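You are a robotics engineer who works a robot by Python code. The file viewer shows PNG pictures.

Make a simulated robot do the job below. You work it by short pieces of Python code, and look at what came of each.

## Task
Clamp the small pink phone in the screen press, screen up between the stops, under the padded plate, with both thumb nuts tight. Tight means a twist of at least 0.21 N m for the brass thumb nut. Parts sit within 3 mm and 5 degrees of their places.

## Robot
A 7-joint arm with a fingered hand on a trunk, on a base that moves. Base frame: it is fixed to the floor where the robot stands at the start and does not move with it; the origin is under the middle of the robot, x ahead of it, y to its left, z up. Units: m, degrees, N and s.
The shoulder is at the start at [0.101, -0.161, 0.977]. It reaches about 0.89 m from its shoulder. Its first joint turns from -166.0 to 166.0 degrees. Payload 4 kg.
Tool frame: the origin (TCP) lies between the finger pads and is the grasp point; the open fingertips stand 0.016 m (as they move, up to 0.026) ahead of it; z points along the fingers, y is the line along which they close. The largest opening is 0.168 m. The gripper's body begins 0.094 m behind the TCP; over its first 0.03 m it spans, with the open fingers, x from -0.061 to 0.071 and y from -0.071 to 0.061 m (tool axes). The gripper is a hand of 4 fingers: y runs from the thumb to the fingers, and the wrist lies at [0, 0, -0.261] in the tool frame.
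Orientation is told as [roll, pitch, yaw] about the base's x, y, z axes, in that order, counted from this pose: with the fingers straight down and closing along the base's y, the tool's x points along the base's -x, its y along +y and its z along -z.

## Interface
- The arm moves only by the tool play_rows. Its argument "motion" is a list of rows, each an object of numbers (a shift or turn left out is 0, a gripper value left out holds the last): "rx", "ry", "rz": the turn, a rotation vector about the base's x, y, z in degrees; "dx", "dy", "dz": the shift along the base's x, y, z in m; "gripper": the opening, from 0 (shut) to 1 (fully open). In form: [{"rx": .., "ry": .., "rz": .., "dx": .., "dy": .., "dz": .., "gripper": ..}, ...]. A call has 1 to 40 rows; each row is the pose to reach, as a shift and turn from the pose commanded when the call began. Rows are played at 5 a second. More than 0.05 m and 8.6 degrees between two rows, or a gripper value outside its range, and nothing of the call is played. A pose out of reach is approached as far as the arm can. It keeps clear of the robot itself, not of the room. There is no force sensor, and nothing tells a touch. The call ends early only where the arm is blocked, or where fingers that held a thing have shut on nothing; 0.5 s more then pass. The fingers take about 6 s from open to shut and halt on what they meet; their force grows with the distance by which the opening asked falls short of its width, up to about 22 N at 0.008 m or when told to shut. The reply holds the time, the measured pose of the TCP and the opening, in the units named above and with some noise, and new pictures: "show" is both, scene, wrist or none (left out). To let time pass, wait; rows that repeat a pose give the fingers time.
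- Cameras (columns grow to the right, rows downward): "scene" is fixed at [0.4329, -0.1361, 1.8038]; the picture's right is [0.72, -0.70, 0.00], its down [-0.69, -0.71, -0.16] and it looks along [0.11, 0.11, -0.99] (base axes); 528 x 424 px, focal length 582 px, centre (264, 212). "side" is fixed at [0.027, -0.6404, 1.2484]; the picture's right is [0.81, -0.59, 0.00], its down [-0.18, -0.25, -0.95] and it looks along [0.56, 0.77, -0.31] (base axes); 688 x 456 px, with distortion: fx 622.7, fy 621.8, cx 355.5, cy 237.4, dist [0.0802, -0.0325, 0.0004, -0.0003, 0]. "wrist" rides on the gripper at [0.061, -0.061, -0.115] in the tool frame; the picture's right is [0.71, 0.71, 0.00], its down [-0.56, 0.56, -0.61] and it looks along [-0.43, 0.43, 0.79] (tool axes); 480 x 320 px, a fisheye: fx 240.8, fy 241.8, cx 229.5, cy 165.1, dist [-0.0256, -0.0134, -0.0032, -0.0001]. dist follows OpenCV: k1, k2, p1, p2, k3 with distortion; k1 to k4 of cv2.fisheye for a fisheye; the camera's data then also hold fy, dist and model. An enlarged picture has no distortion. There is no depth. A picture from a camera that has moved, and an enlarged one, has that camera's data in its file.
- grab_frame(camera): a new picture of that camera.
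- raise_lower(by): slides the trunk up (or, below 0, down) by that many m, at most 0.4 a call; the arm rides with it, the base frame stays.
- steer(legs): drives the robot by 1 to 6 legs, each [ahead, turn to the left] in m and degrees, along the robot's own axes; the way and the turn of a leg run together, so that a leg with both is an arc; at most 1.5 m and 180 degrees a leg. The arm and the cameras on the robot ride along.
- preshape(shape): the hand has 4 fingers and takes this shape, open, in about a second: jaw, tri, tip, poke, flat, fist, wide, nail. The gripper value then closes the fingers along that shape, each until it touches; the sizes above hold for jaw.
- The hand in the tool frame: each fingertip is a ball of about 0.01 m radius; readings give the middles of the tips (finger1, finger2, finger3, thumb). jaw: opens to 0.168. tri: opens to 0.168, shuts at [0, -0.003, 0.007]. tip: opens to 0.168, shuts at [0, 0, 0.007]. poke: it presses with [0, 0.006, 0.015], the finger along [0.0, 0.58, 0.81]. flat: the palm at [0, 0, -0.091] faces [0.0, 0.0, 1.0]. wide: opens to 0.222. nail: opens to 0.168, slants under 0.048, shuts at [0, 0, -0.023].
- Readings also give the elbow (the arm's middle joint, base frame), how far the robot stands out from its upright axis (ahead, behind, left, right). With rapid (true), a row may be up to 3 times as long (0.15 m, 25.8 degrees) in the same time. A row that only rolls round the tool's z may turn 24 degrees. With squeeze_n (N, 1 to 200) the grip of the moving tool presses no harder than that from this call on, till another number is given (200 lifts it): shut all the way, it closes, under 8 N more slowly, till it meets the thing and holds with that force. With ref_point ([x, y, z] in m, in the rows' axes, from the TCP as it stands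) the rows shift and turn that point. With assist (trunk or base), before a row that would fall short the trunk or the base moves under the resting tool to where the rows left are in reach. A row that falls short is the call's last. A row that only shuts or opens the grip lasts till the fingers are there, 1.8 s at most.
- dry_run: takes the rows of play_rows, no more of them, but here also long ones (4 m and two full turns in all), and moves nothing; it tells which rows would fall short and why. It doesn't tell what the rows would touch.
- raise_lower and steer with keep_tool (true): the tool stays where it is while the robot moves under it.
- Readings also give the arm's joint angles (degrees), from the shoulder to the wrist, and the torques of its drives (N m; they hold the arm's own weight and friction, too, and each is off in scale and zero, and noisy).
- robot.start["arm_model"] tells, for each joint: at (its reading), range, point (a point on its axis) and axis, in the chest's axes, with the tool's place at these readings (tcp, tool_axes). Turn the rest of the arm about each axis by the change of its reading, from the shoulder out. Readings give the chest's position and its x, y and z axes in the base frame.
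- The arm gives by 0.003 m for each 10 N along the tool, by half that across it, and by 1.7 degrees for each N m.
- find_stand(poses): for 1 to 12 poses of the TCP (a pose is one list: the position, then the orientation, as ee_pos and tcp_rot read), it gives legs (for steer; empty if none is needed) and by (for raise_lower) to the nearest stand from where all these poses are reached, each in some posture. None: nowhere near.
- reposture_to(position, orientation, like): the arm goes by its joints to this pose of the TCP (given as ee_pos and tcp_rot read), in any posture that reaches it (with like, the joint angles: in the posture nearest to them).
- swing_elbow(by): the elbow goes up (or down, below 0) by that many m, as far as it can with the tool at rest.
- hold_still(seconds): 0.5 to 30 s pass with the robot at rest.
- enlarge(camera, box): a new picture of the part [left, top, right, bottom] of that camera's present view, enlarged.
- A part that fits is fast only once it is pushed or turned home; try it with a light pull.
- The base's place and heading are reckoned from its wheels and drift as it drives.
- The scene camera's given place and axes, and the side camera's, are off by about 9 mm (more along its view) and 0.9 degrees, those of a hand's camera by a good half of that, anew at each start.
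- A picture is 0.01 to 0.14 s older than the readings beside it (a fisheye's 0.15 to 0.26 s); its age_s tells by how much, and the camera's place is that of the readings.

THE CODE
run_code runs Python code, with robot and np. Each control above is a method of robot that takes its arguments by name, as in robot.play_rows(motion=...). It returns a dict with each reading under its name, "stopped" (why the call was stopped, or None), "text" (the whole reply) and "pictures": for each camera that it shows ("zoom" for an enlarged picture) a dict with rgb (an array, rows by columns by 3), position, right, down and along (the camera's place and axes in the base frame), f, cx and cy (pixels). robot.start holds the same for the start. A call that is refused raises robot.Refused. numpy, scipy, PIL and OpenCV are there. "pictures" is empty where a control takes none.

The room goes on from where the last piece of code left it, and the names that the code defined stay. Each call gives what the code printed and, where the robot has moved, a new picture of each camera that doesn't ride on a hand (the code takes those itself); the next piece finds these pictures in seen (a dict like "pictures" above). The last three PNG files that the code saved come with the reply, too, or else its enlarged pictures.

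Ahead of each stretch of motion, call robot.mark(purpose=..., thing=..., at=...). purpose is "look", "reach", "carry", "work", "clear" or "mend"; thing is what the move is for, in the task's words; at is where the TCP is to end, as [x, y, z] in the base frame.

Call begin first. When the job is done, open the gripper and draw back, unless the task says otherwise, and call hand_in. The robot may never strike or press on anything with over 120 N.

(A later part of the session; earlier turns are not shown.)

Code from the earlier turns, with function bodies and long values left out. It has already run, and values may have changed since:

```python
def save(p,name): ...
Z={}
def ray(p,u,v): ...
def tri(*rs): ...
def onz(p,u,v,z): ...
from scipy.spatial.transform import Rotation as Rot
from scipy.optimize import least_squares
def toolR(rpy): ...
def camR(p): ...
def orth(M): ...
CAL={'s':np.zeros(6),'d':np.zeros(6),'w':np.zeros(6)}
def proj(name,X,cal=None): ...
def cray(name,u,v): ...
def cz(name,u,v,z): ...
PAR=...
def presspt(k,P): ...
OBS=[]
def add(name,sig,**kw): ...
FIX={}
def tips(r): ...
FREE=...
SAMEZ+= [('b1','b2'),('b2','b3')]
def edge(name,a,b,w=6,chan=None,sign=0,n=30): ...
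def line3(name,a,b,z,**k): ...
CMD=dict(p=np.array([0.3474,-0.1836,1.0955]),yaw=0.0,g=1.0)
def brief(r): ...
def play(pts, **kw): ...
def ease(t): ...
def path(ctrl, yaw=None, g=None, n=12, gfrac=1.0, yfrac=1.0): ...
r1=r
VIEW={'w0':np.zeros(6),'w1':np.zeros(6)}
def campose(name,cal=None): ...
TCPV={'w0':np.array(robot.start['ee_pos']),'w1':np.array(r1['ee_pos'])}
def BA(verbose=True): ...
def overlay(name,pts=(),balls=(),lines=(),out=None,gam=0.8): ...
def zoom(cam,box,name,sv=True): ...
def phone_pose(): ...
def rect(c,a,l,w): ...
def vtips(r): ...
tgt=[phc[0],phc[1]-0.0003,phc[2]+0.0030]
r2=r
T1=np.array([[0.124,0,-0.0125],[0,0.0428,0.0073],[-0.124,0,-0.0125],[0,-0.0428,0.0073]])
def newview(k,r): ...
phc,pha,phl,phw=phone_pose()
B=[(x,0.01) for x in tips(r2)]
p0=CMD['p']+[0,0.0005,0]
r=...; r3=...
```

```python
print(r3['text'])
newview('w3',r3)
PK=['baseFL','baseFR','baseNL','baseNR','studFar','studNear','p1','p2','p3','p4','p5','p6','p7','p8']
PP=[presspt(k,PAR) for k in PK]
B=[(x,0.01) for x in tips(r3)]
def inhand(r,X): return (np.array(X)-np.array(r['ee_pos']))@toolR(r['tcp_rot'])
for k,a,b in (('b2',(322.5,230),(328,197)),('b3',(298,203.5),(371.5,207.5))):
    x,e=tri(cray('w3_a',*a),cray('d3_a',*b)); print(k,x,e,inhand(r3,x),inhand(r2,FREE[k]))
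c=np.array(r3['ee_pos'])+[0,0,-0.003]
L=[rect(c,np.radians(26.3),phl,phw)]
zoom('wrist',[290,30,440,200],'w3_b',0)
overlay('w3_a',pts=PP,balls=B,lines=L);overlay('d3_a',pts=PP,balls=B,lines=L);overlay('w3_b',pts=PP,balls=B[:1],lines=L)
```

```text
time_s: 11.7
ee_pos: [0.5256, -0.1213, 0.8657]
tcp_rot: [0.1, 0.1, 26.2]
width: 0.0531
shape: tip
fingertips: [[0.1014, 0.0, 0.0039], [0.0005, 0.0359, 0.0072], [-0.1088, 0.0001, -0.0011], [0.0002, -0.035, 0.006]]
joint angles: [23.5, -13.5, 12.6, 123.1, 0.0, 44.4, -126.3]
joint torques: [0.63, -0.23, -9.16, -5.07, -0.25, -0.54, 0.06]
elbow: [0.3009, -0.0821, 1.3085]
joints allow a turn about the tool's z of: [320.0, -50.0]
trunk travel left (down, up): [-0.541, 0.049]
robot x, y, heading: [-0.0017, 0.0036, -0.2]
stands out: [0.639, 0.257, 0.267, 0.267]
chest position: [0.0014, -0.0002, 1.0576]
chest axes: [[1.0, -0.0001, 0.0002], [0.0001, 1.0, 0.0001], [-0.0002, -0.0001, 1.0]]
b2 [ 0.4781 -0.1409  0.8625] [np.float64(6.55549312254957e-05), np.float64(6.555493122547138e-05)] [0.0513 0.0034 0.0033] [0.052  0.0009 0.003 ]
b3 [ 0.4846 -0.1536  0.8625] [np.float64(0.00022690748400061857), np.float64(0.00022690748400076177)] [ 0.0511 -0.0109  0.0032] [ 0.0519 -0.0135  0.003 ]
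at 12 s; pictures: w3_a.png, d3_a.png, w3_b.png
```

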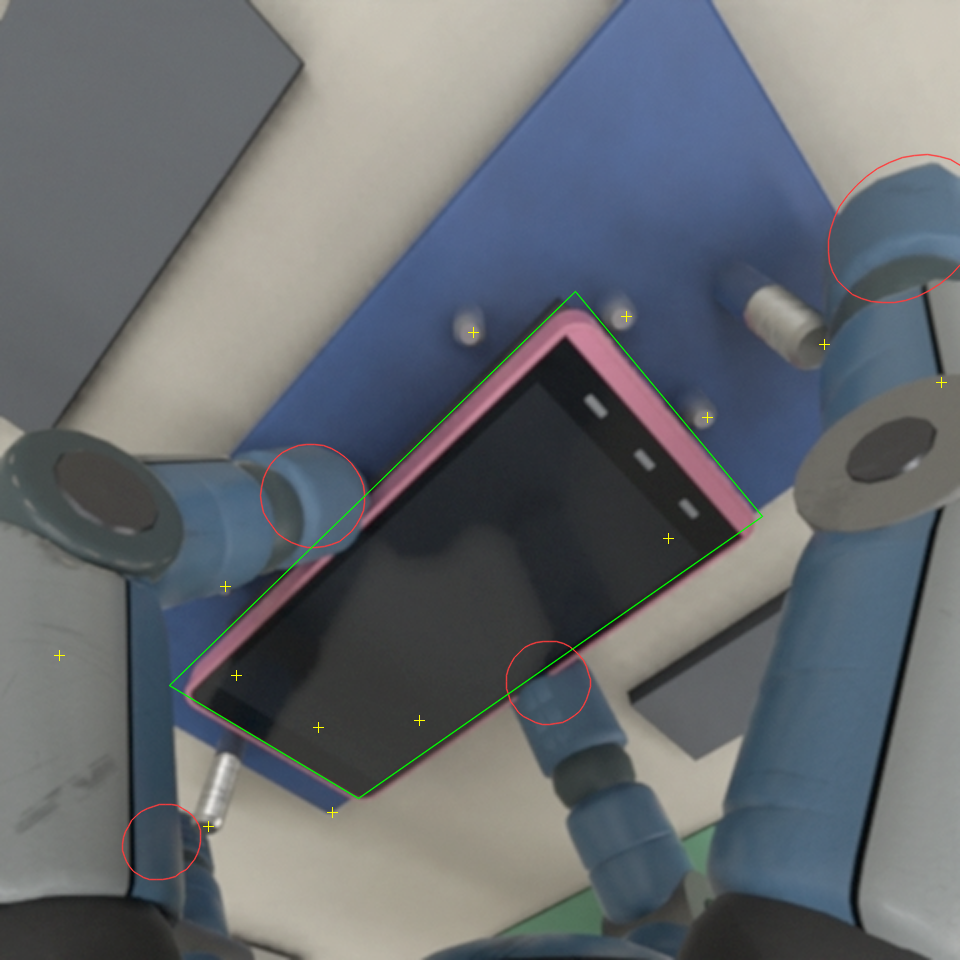

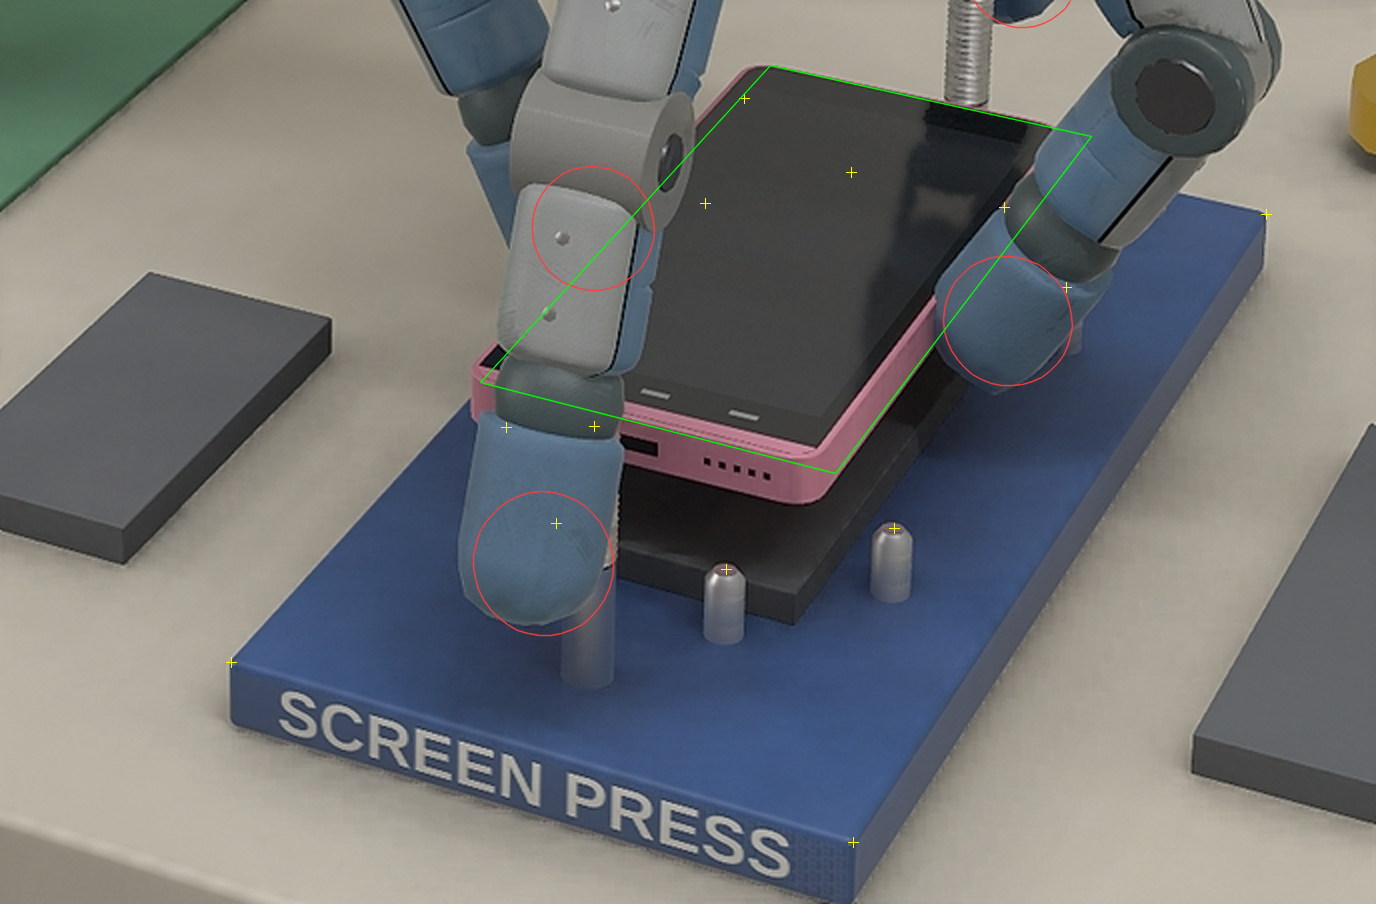

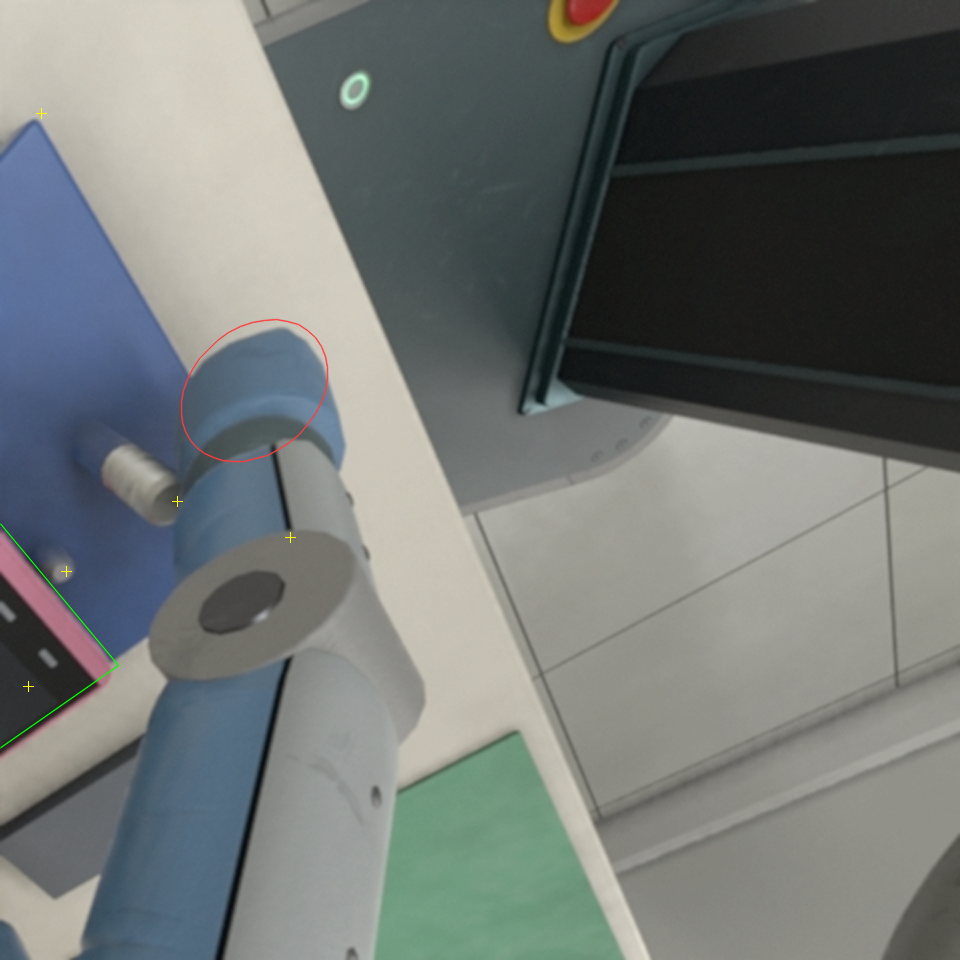

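```python
import inspect
VSIG=[0.0009,0.15]
def BA(verbose=True):
    pk=list(PAR);fk=list(FREE);ck=list(CAL)+list(VIEW);nc=6*len(ck)
    def un(x):
        return dict(zip(ck,x[:nc].reshape(-1,6))),dict(zip(pk,x[nc:nc+len(pk)])),dict(zip(fk,x[nc+len(pk):].reshape(-1,3)))
    names=sorted({o[0] for o in OBS})
    def res(x,show=False):
        cal,P,F=un(x);r=[]
        for name in names:
            ob=[o for o in OBS if o[0]==name]
            X=np.array([F[k] if k in F else FIX[k] if k in FIX else presspt(k,P) for _,k,_,_ in ob])
            for i,o in enumerate(ob):
                if o[1] in FIX: X[i]=X[i]+cal['w'+o[1][1:].split('_')[0]][:3]
            E=np.atleast_2d(proj(name,X,cal))-np.array([o[2] for o in ob])
            for e,o in zip(E,ob):
                r+=list(e/o[3])
                if show and np.abs(e/o[3]).max()>1.8: print(name,o[1],e)
        for c,s in (('s',1),('d',1),('w',0.55)):
            r+=list(cal[c][:3]/(np.array([0.005,0.005,0.009])*s))+list(cal[c][3:]/(np.radians(0.55)*s))
        for c in VIEW: r+=list(cal[c][:3]/VSIG[0])+list(cal[c][3:]/np.radians(VSIG[1]))
        for a,b in SAMEZ: r.append((F[a][2]-F[b][2])/0.0002)
        return np.array(r)
    x0=np.r_[np.ravel([{**CAL,**VIEW}[c] for c in ck]),[PAR[k] for k in pk],np.ravel([FREE[k] for k in fk])]
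    s=least_squares(res,x0,x_scale=0.001,loss='soft_l1',f_scale=2)
    cal,P,F=un(s.x);PAR.update(P);FREE.update(F)
    for c in ck: (CAL if c in CAL else VIEW)[c]=cal[c]
    if verbose:
        res(s.x,True); sd=np.sqrt(np.diag(np.linalg.inv(s.jac.T@s.jac)))
        print('cost',s.cost,len(s.fun)); 
        for c in ck: print(c,cal[c][:3],np.degrees(cal[c][3:]))
        print({k:round(float(v),4) for k,v in PAR.items()},np.degrees(PAR['pa']),'sd',sd[nc:nc+4]); print(FREE)
add('w3_a',1,p8=(234,164.5),p7=(310,158),p6=(351,208.5),studFar=(104.5,412.5),baseFL=(167,406))
add('w3_a',2,studNear=(407,175))
add('w3_b',1,baseNR=(18,59.5))
for i in range(4): FIX['t2_%d'%i]=tips(r2)[i]; FIX['t3_%d'%i]=tips(r3)[i]
add('d2_a',4,t2_3=(470,289)); add('d3_a',3,t3_0=(262,277))
add('w2_a',2,t2_3=(142,234),t2_1=(284,351))
BA()
def fitrect(edges,c0,a0,l,w,fixdim=False):
    # edges: list of (name, side, (p,q)) with side in 0:+v 1:-v 2:+u 3:-u
    def res(x):
        R=Rot.from_euler('xyz',x[3:6]).as_matrix();r=[]
        for name,sd,pq in edges:
            L,W=x[6]/2,x[7]/2
            A,B=[((L,W),(-L,W)),((L,-W),(-L,-W)),((L,W),(L,-W)),((-L,W),(-L,-W))][sd]
            a,b=proj(name,[x[:3]+R@[*A,0],x[:3]+R@[*B,0]]);t=(b-a)/np.linalg.norm(b-a)
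            r+=[t[0]*(p-a)[1]-t[1]*(p-a)[0] for p in pq]
        s=0.00002 if fixdim else 0.005
        return np.r_[r,(x[6]-l)/s,(x[7]-w)/s]
    s=least_squares(res,np.r_[c0,0,0,a0,l,w],x_scale=0.001); x=s.x
    print('c',x[:3],'rpy',np.degrees(x[3:6]),'dims',x[6:],'res',np.abs(s.fun).max()); return x
def topress(X):
    d=np.array(X)-[PAR['px'],PAR['py'],PAR['pz']];c,s=np.cos(PAR['pa']),np.sin(PAR['pa']); return np.array([c*d[0]+s*d[1],-s*d[0]+c*d[1],d[2]])
red=[1,0,0]
E=[('w3_a',1,edge('w3_a',(276,175),(190,259),chan=red,sign=1,w=4)),('w3_a',1,edge('w3_a',(150,295),(105,338),chan=red,sign=1,w=4)),
('w3_a',3,edge('w3_a',(290,175),(363,260),chan=red,sign=-1,w=4)),
('w3_a',0,edge('w3_a',(360,274),(195,390),chan=red,sign=-1,w=4)),
('w3_a',2,edge('w3_a',(170,394),(103,353),chan=red,sign=-1,w=4)),
('d3_a',1,edge('d3_a',(412,218),(462,153),chan=red,sign=1,w=4)),('d3_a',3,edge('d3_a',(318,203),(402,222),chan=red,sign=1,w=4)),('d3_a',2,edge('d3_a',(470,51),(395,36),chan=red,sign=1,w=4)),('d3_a',0,edge('d3_a',(371,40),(351,63),chan=red,sign=1,w=4))]
x=fitrect(E,c,np.radians(26.3),0.115,0.055); print(topress(x[:3]))
E0=[('s_phone',0,edge('s_phone',(211,65),(134,335),chan=red,sign=1,w=4)),('s_phone',1,edge('s_phone',(287,375),(362,97),chan=red,sign=1,w=4)),('s_phone',2,edge('s_phone',(355,71),(235,39),chan=red,sign=1,w=4)),('s_phone',3,edge('s_phone',(140,354),(270,389),chan=red,sign=1,w=4)),
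('d_phone',1,edge('d_phone',(345,345),(515,142),chan=red,sign=1,w=4)),('d_phone',3,edge('d_phone',(125,305),(320,350),chan=red,sign=1,w=4)),('d_phone',2,edge('d_phone',(505,114),(345,83),chan=red,sign=1,w=4)),('d_phone',0,edge('d_phone',(305,97),(120,288),chan=red,sign=1,w=4))]
phc,pha,phl,phw=phone_pose(); print(phc)
x0=fitrect(E0,phc,pha,0.115,0.055); GL=x0[6:]
goff=(x0[:3]-phc)@np.array([np.cos(pha),np.sin(pha),0]); print(goff,(x0[:3]-phc)@np.array([-np.sin(pha),np.cos(pha),0]))
```

```text
d3_a t3_0 [6.1009 1.2502]
d_p2 baseNR [-3.9317 -0.5319]
cost 34.83845599692112 262
s [ 0.0015 -0.0014 -0.0106] [-0.0842 -0.5277  0.0124]
d [ 0.0041 -0.0013  0.0033] [ 0.1267 -0.102   0.1329]
w [ 0.0021  0.0004 -0.0082] [ 0.1384 -0.0634 -0.1261]
w0 [ 0.0008  0.0004 -0.0007] [ 0.025   0.0238 -0.0089]
w1 [-0.     -0.0002  0.0002] [-0.0003 -0.0433  0.0097]
w2 [-0.0002 -0.     -0.0005] [-0.0156 -0.0296  0.0559]
w3 [-0.0008 -0.0001  0.0008] [-0.0398  0.0094 -0.0506]
{'px': 0.5253, 'py': -0.1214, 'pz': 0.832, 'pa': 0.4616, 'bl': 0.1033, 'bw': 0.0491, 'sl': 0.083, 'sh': 0.0424, 'ph': 0.0117, 'a1': 0.0416, 'b1': 0.0322, 'a2': 0.0637, 'b2': 0.0139, 'dl': 0.0571, 'dw': 0.0225, 'dh': 0.0063, 'bh': 0.0107} 26.445201262776106 sd [0.0009 0.001  0.001  0.003 ]
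{'nutA': array([ 0.6965, -0.1079,  0.8357]), 'nutB': array([ 0.8096, -0.105 ,  0.8357]), 'holeL': array([0.683 , 0.0789, 0.8327]), 'holeR': array([ 0.784 , -0.0533,  0.8327]), 'b1': array([ 0.3994, -0.0538,  0.8355]), 'b2': array([ 0.4066, -0.0662,  0.8355]), 'b3': array([ 0.414 , -0.0786,  0.8354])}
c [ 0.5256 -0.1179  0.863 ] rpy [-0.7983 -0.1854 26.4214] dims [0.1157 0.0556] res 0.696742330720781
[0.0018 0.0029 0.0309]
[ 0.4515 -0.0398  0.8355]
c [ 0.4528 -0.039   0.8356] rpy [ 0.056  -0.021  30.4721] dims [0.1155 0.0553] res 0.2072643863958632
0.0015118848472154734 2.226925363866166e-05
at 12 s; pictures: none, as the robot has not moved
```

```python
up=np.array([np.cos(PAR['pa']),np.sin(PAR['pa']),0]); vp=np.array([-up[1],up[0],0])
q=CMD['p']-0.0029*vp-0.0003*up
tgt=np.array([q[0],q[1],0.8488])
robot.mark(purpose='carry',thing='small pink phone',at=list(tgt))
pts=[(np.array([*(CMD['p']*0.4+q*0.6)[:2],0.8632]),26.45,None)]+[(np.array([q[0],q[1],z]),26.45,None) for z in (0.8615,0.8590,0.8560,0.8530,0.8505,0.8488)]
r=play(pts); brief(r); r4=r
zoom('side',[340,325,490,440],'d4_a')
zoom('wrist',[120,10,350,260],'w4_a')
newview('w4',r4)
pc=np.array([PAR['px'],PAR['py'],PAR['pz']]); PP=[presspt(k,PAR) for k in PK]
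L=[rect(pc+[0,0,0.0157],PAR['pa'],0.120,0.057)]
overlay('w4_a',pts=PP,lines=L);overlay('d4_a',pts=PP,lines=L)
```

```text
{'stopped': None, 'time_s': 13.4, 'ee_pos': [0.5259, -0.1247, 0.8523], 'tcp_rot': [0.1, 0.0, 26.3], 'width': 0.0531, 'fingertips': [[0.1055, 0.0004, 0.0001], [0.0005, 0.0359, 0.0072], [-0.1126, 0.0004, -0.0032], [0.0002, -0.035, 0.006]], 'joint angles': [23.8, -13.4, 14.8, 123.3, 0.1, 41.9, -126.8], 'joint torques': [-0.55, -1.13, -7.08, -3.01, -0.88, -0.4, 0.12]}
at 13 s; pictures: scene, side, w4_a.png, d4_a.png
```

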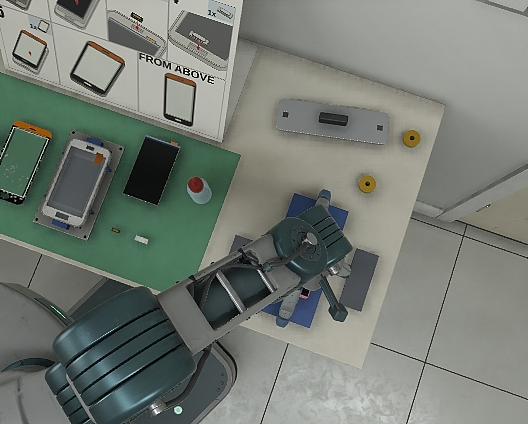

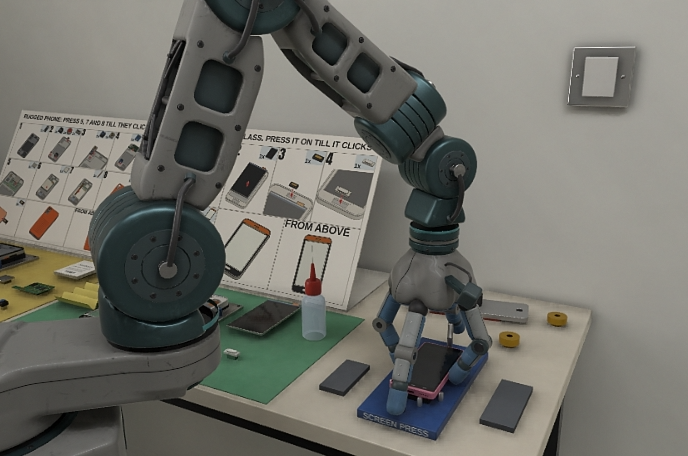

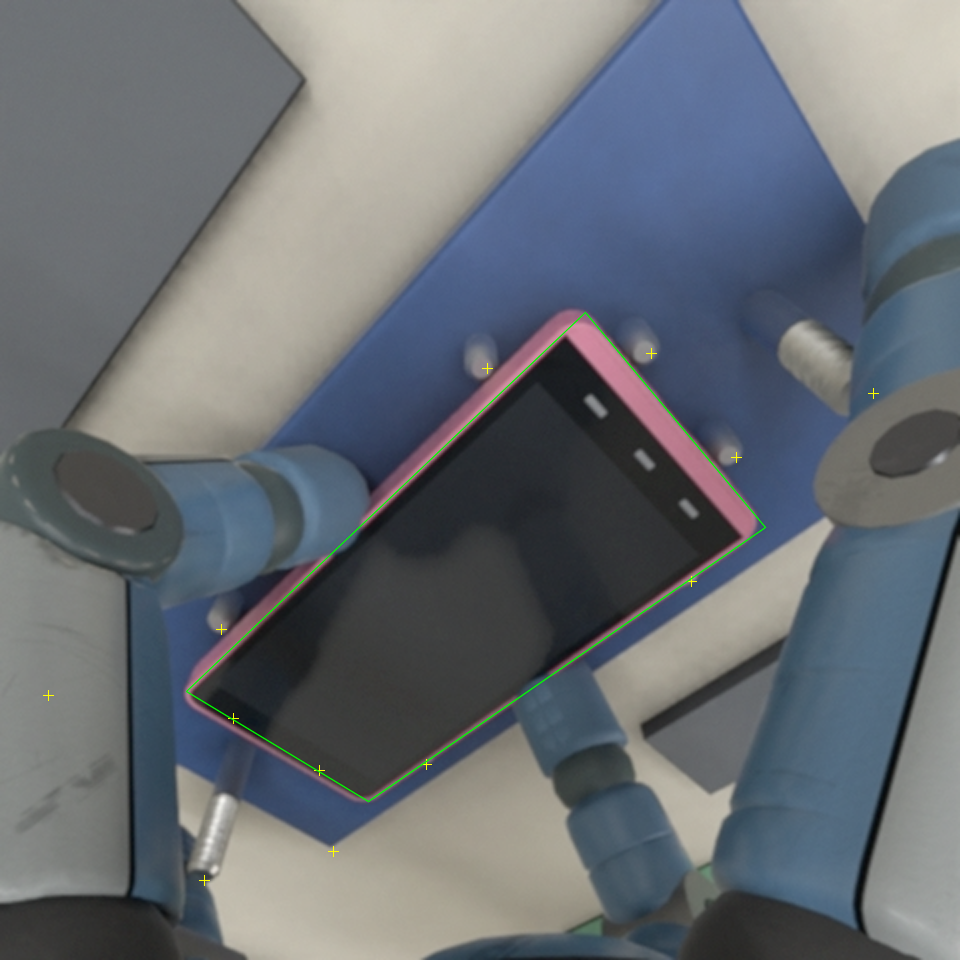

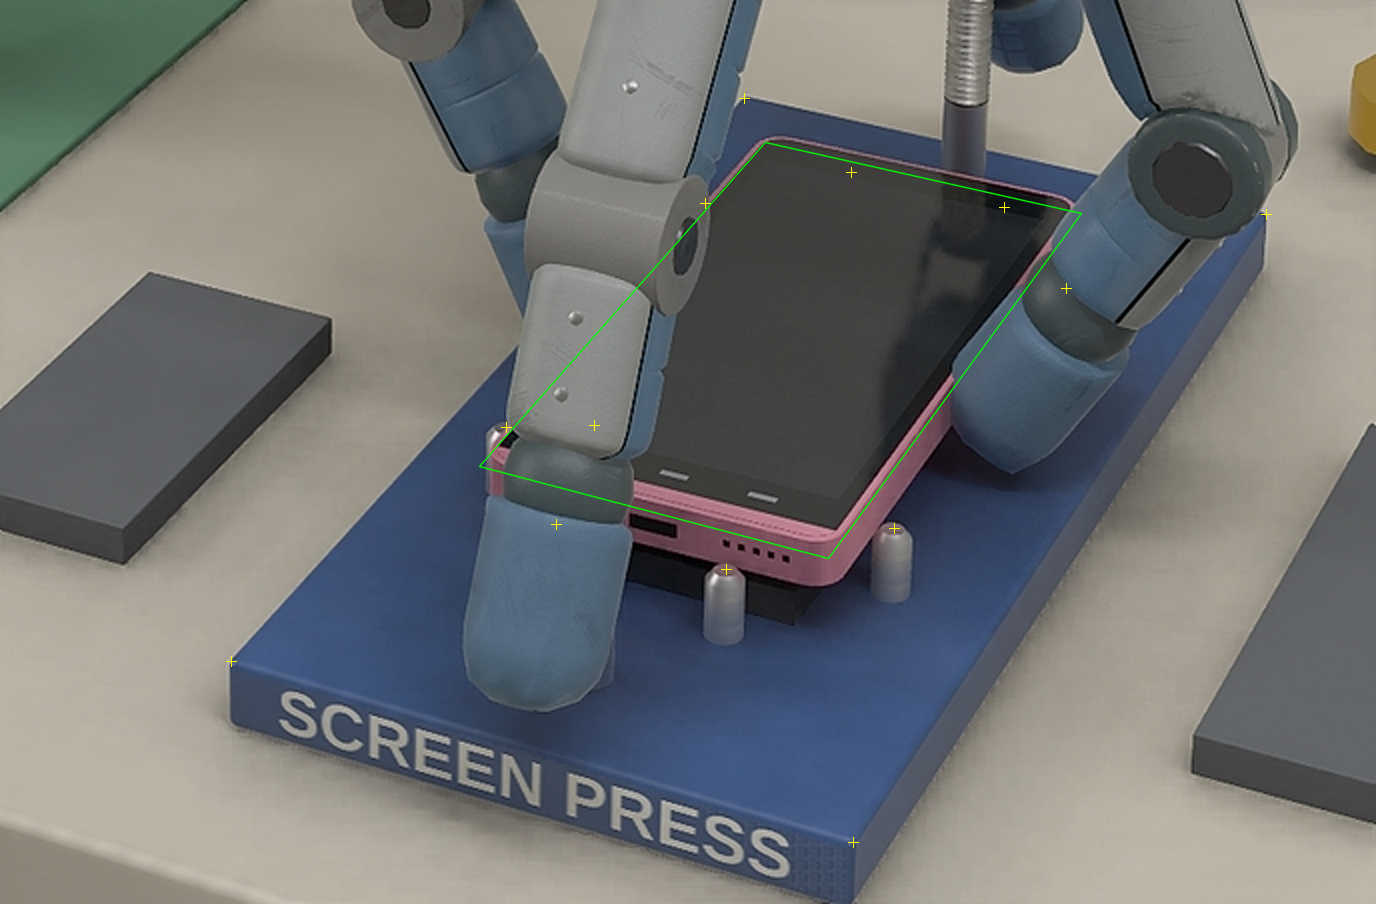

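```python
def locview(vk,obs):
    # fit only this view's pose error to known points; obs: (name,X,uv)
    def res(e):
        cal={**CAL,**VIEW,vk:e}
        return np.r_[np.ravel([proj(n,X,cal)-np.array(uv) for n,X,uv in obs]),e[:3]/0.001,e[3:]/np.radians(0.2)]
    s=least_squares(res,np.zeros(6),x_scale=0.001); VIEW[vk]=s.x; print(vk,s.x[:3],np.degrees(s.x[3:]),'res',np.abs(s.fun[:-6]).max())
locview('w4',[('w4_a',presspt(k,PAR),uv) for k,uv in dict(p8=(241.5,182),p7=(322,175.5),p6=(364.5,227),p4=(109.5,311.5),studFar=(102.5,437),baseFL=(166,423)).items()])
E=[('w4_a',1,edge('w4_a',(276,175),(190,259),chan=red,sign=1,w=4)),('w4_a',1,edge('w4_a',(150,295),(105,338),chan=red,sign=1,w=4)),
('w4_a',3,edge('w4_a',(290,175),(363,260),chan=red,sign=-1,w=4)),
('w4_a',0,edge('w4_a',(360,274),(195,390),chan=red,sign=-1,w=4)),
('w4_a',2,edge('w4_a',(170,394),(103,353),chan=red,sign=-1,w=4)),
('d4_a',1,edge('d4_a',(422,258),(472,190),chan=red,sign=1,w=4)),('d4_a',3,edge('d4_a',(322,242),(410,262),chan=red,sign=1,w=4)),('d4_a',2,edge('d4_a',(520,97),(400,71),chan=red,sign=1,w=4)),('d4_a',0,edge('d4_a',(379,74),(367,87),chan=red,sign=1,w=3))]
x=fitrect(E,c,np.radians(26.3),*GL,fixdim=True); print(topress(x[:3])-[goff,0,0])
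```

```text
w4 [-0.0006  0.0001  0.0015] [ 0.0525 -0.0206 -0.0346] res 1.0572315728887958
c [ 0.527  -0.1208  0.8498] rpy [-0.7431 -0.0951 26.6277] dims [0.1155 0.0553] res 0.9458757134269815
[ 0.0003 -0.0002  0.0178]
at 13 s; pictures: none, as the robot has not moved
```

```python
q=CMD['p'].copy()
robot.mark(purpose='carry',thing='small pink phone',at=list(q-[0,0,0.002]))
r=play([(q-[0,0,0.0012],26.45,None),(q-[0,0,0.002],26.45,None)]); brief(r)
top=np.array([q[0]+0.03,q[1]+0.02,0.935])
robot.mark(purpose='clear',thing='small pink phone',at=list(top))
q=CMD['p'].copy()
pts=[(q,26.45,0.44)]+[(p,y,0.44) for p,y,g in path([q+[0,0,0.05],q+[0,0,0.08],top],n=8)]
r=play(pts); brief(r)
zoom('side',[350,315,500,440],'d5_a',0);overlay('d5_a',pts=PP,lines=L)
zoom('side',[430,278,505,328],'d5_h')
zoom('scene',[270,80,400,160],'s5_pl')
```

```text
{'stopped': None, 'time_s': 14.1, 'ee_pos': [0.5267, -0.1247, 0.8498], 'tcp_rot': [0.0, -0.2, 26.4], 'width': 0.0532, 'fingertips': [[0.1064, 0.0004, -0.0003], [0.0005, 0.0359, 0.0072], [-0.1126, 0.0004, -0.0032], [0.0002, -0.035, 0.006]], 'joint angles': [23.8, -13.4, 15.0, 123.4, -0.1, 41.5, -126.8], 'joint torques': [-0.34, -0.9, -6.64, -2.78, -0.73, -0.36, 0.12]}
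{'stopped': None, 'time_s': 17.8, 'ee_pos': [0.5565, -0.1043, 0.9356], 'tcp_rot': [0.0, 0.0, 26.3], 'width': 0.0757, 'fingertips': [[0.1246, -0.0002, -0.0116], [-0.0005, 0.0465, 0.0061], [-0.1252, -0.0001, -0.0132], [0.0008, -0.0459, 0.0059]], 'joint angles': [21.0, -13.4, 9.4, 111.1, -0.1, 59.5, -123.9], 'joint torques': [0.49, 0.03, -9.42, -5.68, 0.02, 0.13, 0.12]}
at 18 s; pictures: scene, side, d5_a.png, d5_h.png, s5_pl.png
```

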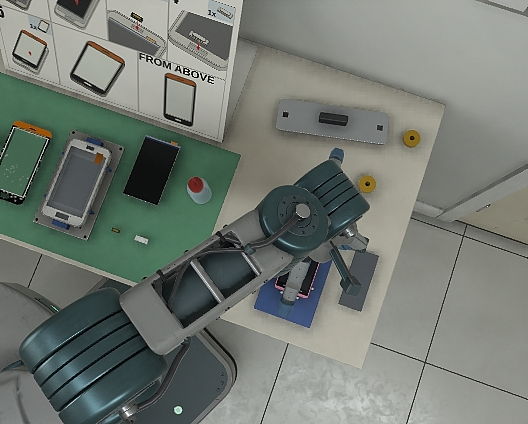

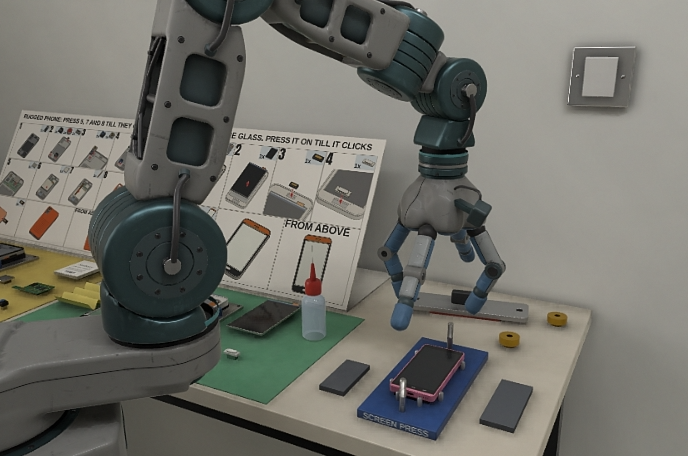

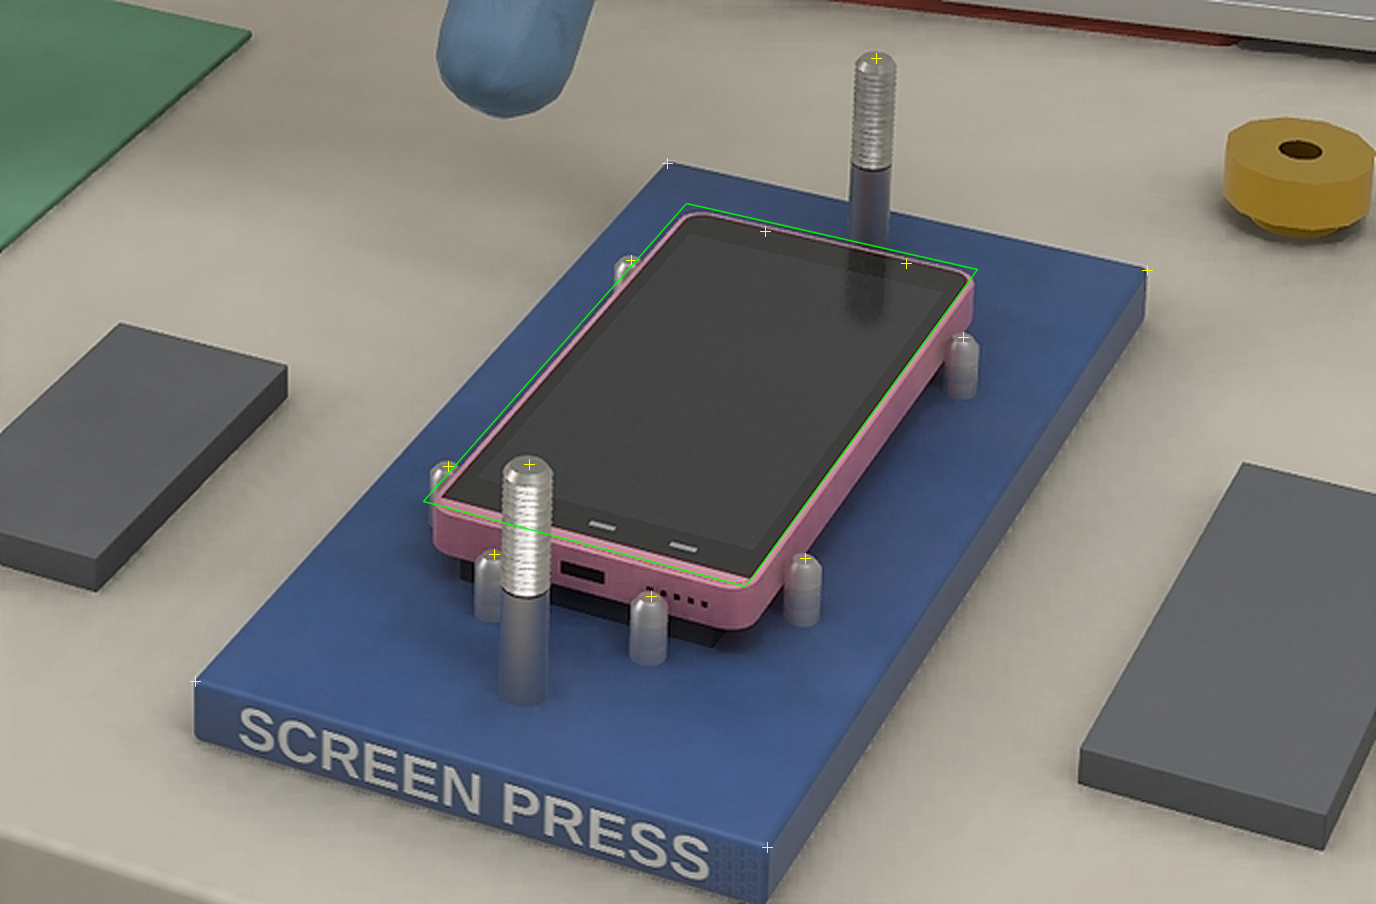

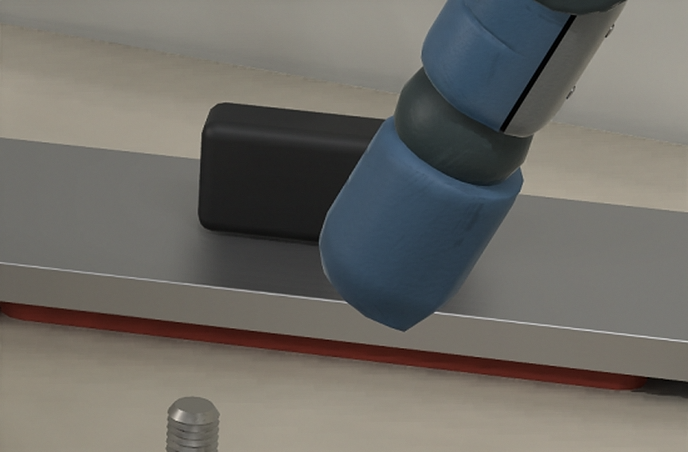

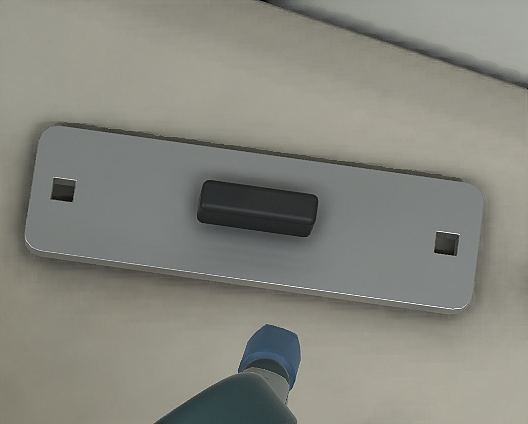

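```python
plc=(FREE['holeL']+FREE['holeR'])/2; pla=np.arctan2(*(FREE['holeR']-FREE['holeL'])[1::-1]); print(plc,np.degrees(pla),np.linalg.norm(FREE['holeR']-FREE['holeL']))
def platelines(c,a):
    u=np.array([np.cos(a),np.sin(a),0])
    return [rect(c,a,0.192,0.056),rect(c,a,0.05,0.016),rect(c+[0,0,0.022],a,0.05,0.016),rect(c+0.083*u,a,0.010,0.010),rect(c-0.083*u,a,0.010,0.010)]
overlay('d_plate',lines=platelines(plc,pla))
hov=np.array([plc[0],plc[1],0.885])
robot.mark(purpose='reach',thing='padded plate',at=[plc[0],plc[1],0.853])
r=robot.preshape(shape='jaw'); CMD['g']=1.0
pts=path([[0.66,-0.035,0.945],[plc[0],plc[1],0.93],hov],yaw=np.degrees(pla),g=0.39,n=18,gfrac=0.95)
r=play(pts,dry=True)
if 'every row' in r['text']:
    r=play(pts); brief(r); r6=r; newview('w6',r6)
    zoom('side',[400,255,540,345],'d6_a',0);zoom('wrist',[110,10,360,270],'w6_a',0)
    B=[(x,0.01) for x in tips(r6)]
    overlay('d6_a',lines=platelines(plc,pla),balls=B);overlay('w6_a',lines=platelines(plc,pla),balls=B)
```

```text
[0.7335 0.0128 0.8327] -52.6198951710801 0.16631228730445366
every row is in reach
fingertips at the last pose, as now bent (base frame): [[0.676, 0.087, 0.879], [0.806, 0.068, 0.878], [0.79, -0.062, 0.879], [0.662, -0.042, 0.878]]
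{'stopped': None, 'time_s': 22.8, 'ee_pos': [0.733, 0.0128, 0.8849], 'tcp_rot': [-0.1, 0.2, -52.7], 'width': 0.0636, 'fingertips': [[0.0395, -0.0005, 0.0064], [-0.0008, 0.0383, 0.0059], [-0.039, -0.0001, 0.006], [-0.0001, -0.0392, 0.0064]], 'joint angles': [-1.7, 0.8, 50.0, 57.6, -0.1, 72.4, -36.4], 'joint torques': [0.68, 0.02, -15.76, -5.99, 0.04, 0.14, 0.07]}
at 23 s; pictures: scene, side, d_plate.png, d6_a.png, w6_a.png
```

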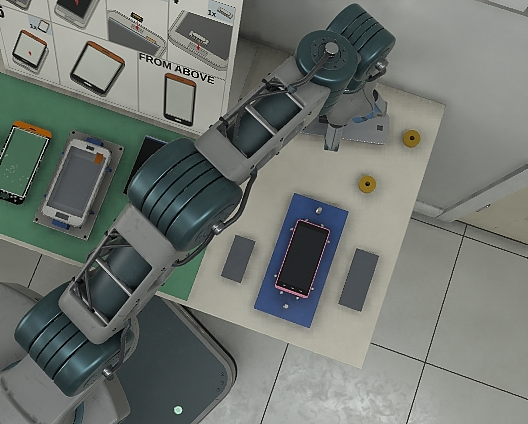

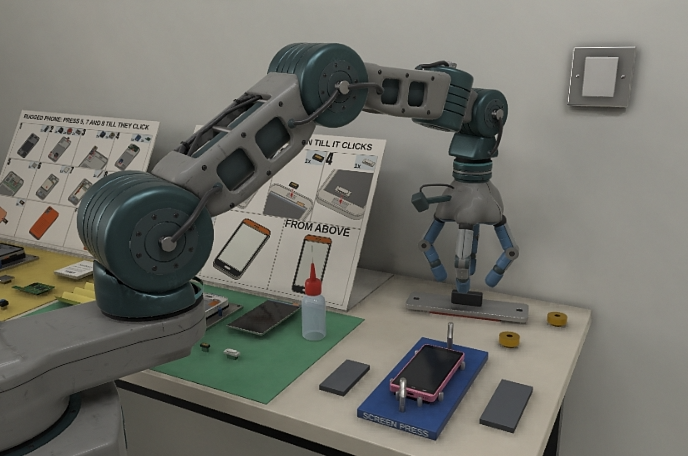

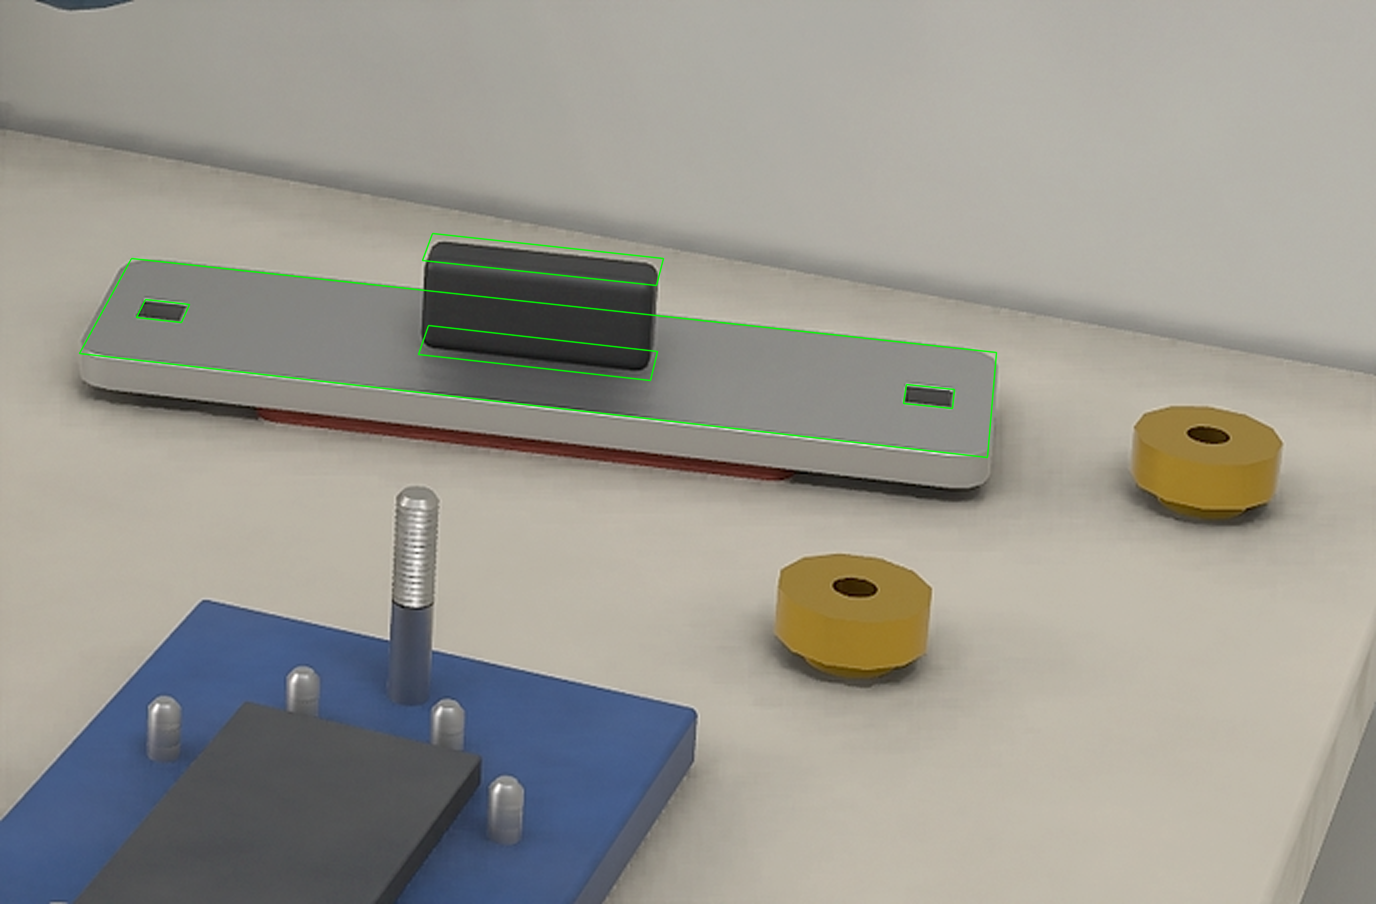

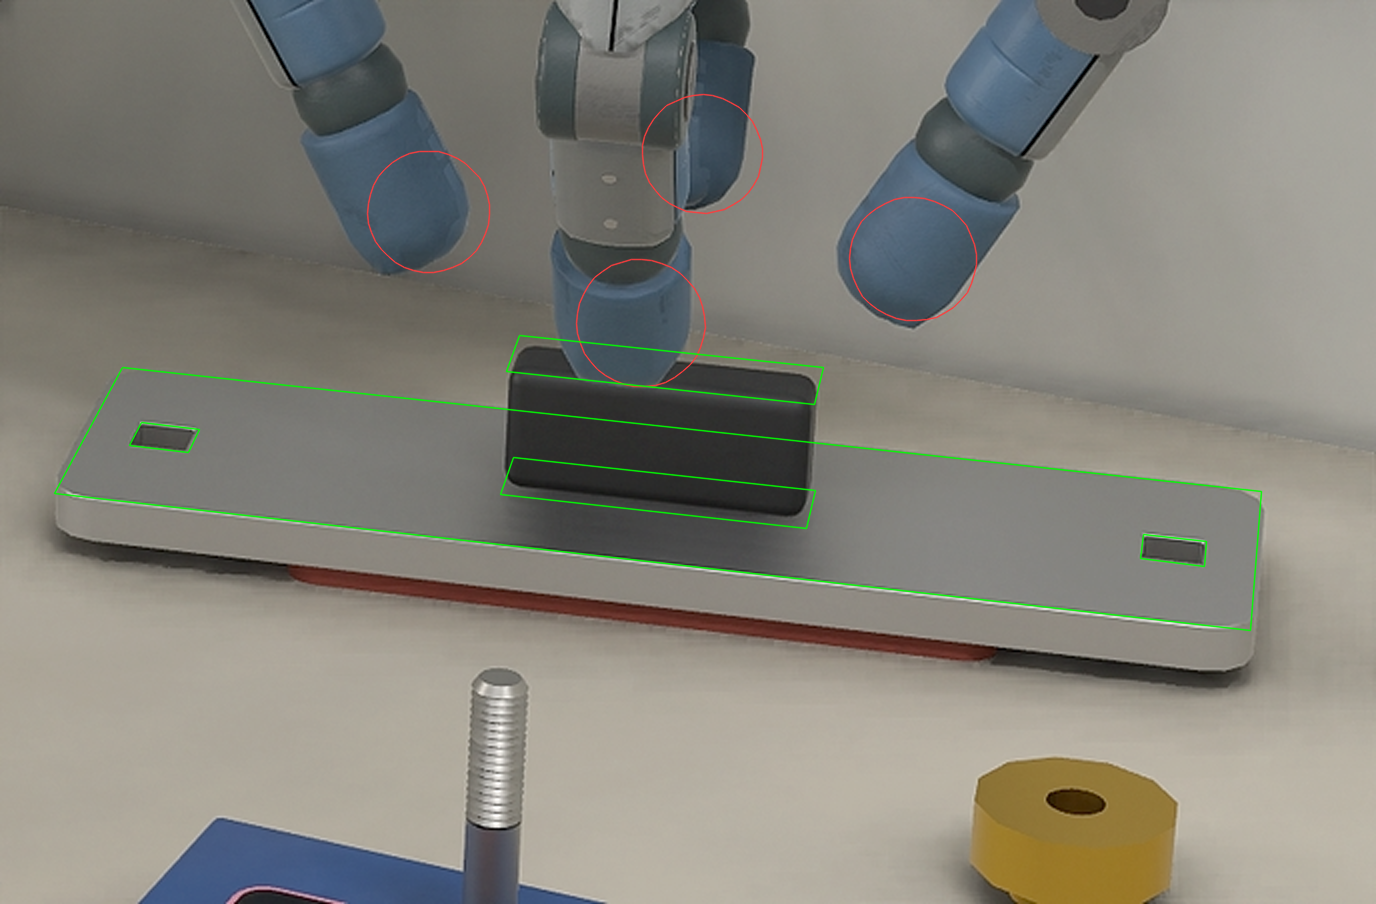

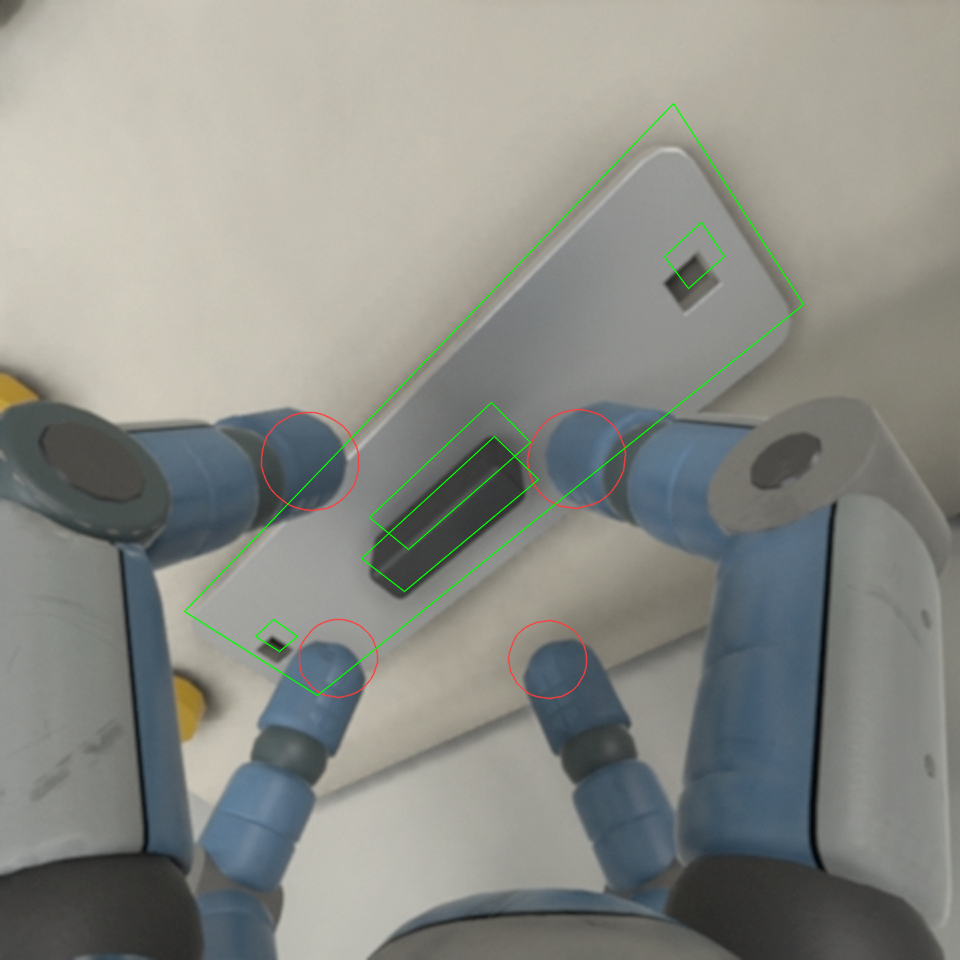

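```python
add('w6_a',0.7,holeL=(346,141),holeR=(137,325))
T6=np.array([[0.0405,0,0.0072],[0,0.0405,0.0072],[-0.0405,0,0.0072],[0,-0.0405,0.0072]])
for i in range(4): FIX['t6_%d'%i]=(np.array(r6['ee_pos'])+T6@toolR(r6['tcp_rot']).T)[i]
add('d6_a',3,t6_0=(203,105),t6_2=(451,130),t6_3=(311,162))
add('w6_a',2,t6_0=(297,229),t6_1=(280,337),t6_2=(165,339),t6_3=(149,231))
BA()
plc=(FREE['holeL']+FREE['holeR'])/2; pla=np.arctan2(*(FREE['holeR']-FREE['holeL'])[1::-1]); print(plc,np.degrees(pla),np.linalg.norm(FREE['holeR']-FREE['holeL']))
print(r6['text']); print({k:v for k,v in Z['w6_a'].items() if k!='rgb'})
zoom('scene',[245,190,365,330],'s6_press')
overlay('w6_a',lines=platelines(plc,pla),balls=[(FIX['t6_%d'%i]+VIEW['w6'][:3],0.01) for i in range(4)])
```

```text
d_p2 baseNR [-4.0944 -0.3087]
w6_a t6_0 [-6.3903  1.4747]
w6_a t6_1 [-2.2371 -5.6038]
w6_a t6_2 [ 3.0646 -7.7957]
w6_a t6_3 [ 4.6518 -0.6379]
cost 65.11024214263438 292
s [ 0.0019  0.     -0.0124] [-0.0022 -0.4784  0.1708]
d [ 0.0027 -0.0014  0.0014] [0.0911 0.0682 0.1688]
w [ 0.0019 -0.0007 -0.008 ] [ 0.1621 -0.1343 -0.032 ]
w0 [ 0.001   0.0003 -0.0007] [ 0.1165 -0.0786 -0.0459]
w1 [ 0.0004 -0.      0.0005] [-0.0047 -0.0743 -0.0223]
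w2 [ 0.0003  0.0001 -0.0004] [-0.0182 -0.0158  0.0508]
w3 [-0.0003 -0.0003  0.0009] [-0.0267 -0.0072 -0.0798]
w4 [ 0.  0. -0.] [ 0. -0.  0.]
w6 [-0.0022 -0.     -0.0004] [0.0622 0.1506 0.0738]
{'px': 0.5259, 'py': -0.1223, 'pz': 0.8311, 'pa': 0.4586, 'bl': 0.1035, 'bw': 0.0492, 'sl': 0.0832, 'sh': 0.0425, 'ph': 0.0117, 'a1': 0.0417, 'b1': 0.0323, 'a2': 0.0639, 'b2': 0.0139, 'dl': 0.0573, 'dw': 0.0226, 'dh': 0.0063, 'bh': 0.0107} 26.27563347548361 sd [0.0006 0.0006 0.0007 0.0024]
{'nutA': array([ 0.6978, -0.1093,  0.8347]), 'nutB': array([ 0.8112, -0.1067,  0.8347]), 'holeL': array([0.6855, 0.0786, 0.8317]), 'holeR': array([ 0.7858, -0.0549,  0.8317]), 'b1': array([ 0.3999, -0.0543,  0.8346]), 'b2': array([ 0.4072, -0.0668,  0.8345]), 'b3': array([ 0.4145, -0.0792,  0.8345])}
[0.7356 0.0118 0.8317] -53.07052125889571 0.16693275746669325
time_s: 22.8
ee_pos: [0.733, 0.0128, 0.8849]
tcp_rot: [-0.1, 0.2, -52.7]
width: 0.0636
shape: jaw
fingertips: [[0.0395, -0.0005, 0.0064], [-0.0008, 0.0383, 0.0059], [-0.039, -0.0001, 0.006], [-0.0001, -0.0392, 0.0064]]
joint angles: [-1.7, 0.8, 50.0, 57.6, -0.1, 72.4, -36.4]
joint torques: [0.68, 0.02, -15.76, -5.99, 0.04, 0.14, 0.07]
elbow: [0.4518, 0.0085, 1.1985]
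joints allow a turn about the tool's z of: [210.0, -140.0]
trunk travel left (down, up): [-0.541, 0.049]
robot x, y, heading: [-0.0017, 0.0036, -0.2]
stands out: [0.808, 0.257, 0.267, 0.267]
chest position: [-0.0017, 0.0001, 1.058]
chest axes: [[1.0, 0.0, 0.0], [0.0, 1.0, 0.0], [0.0, 0.0, 1.0]]
{'position': array([0.6482, 0.0244, 1.0012]), 'right': array([ 0.135 ,  0.9909, -0.0006]), 'down': array([ 0.784 , -0.1064,  0.6117]), 'along': array([ 0.606 , -0.0831, -0.7911]), 'f': 336.3, 'cx': 225.7, 'cy': 300.6, 'age_s': 0.187, '_R': array([[ 0.135 ,  0.7839,  0.606 ],
       [ 0.9908, -0.1064, -0.0831],
       [-0.0006,  0.6117, -0.7911]])}
at 23 s; pictures: s6_press.png, w6_a.png
```

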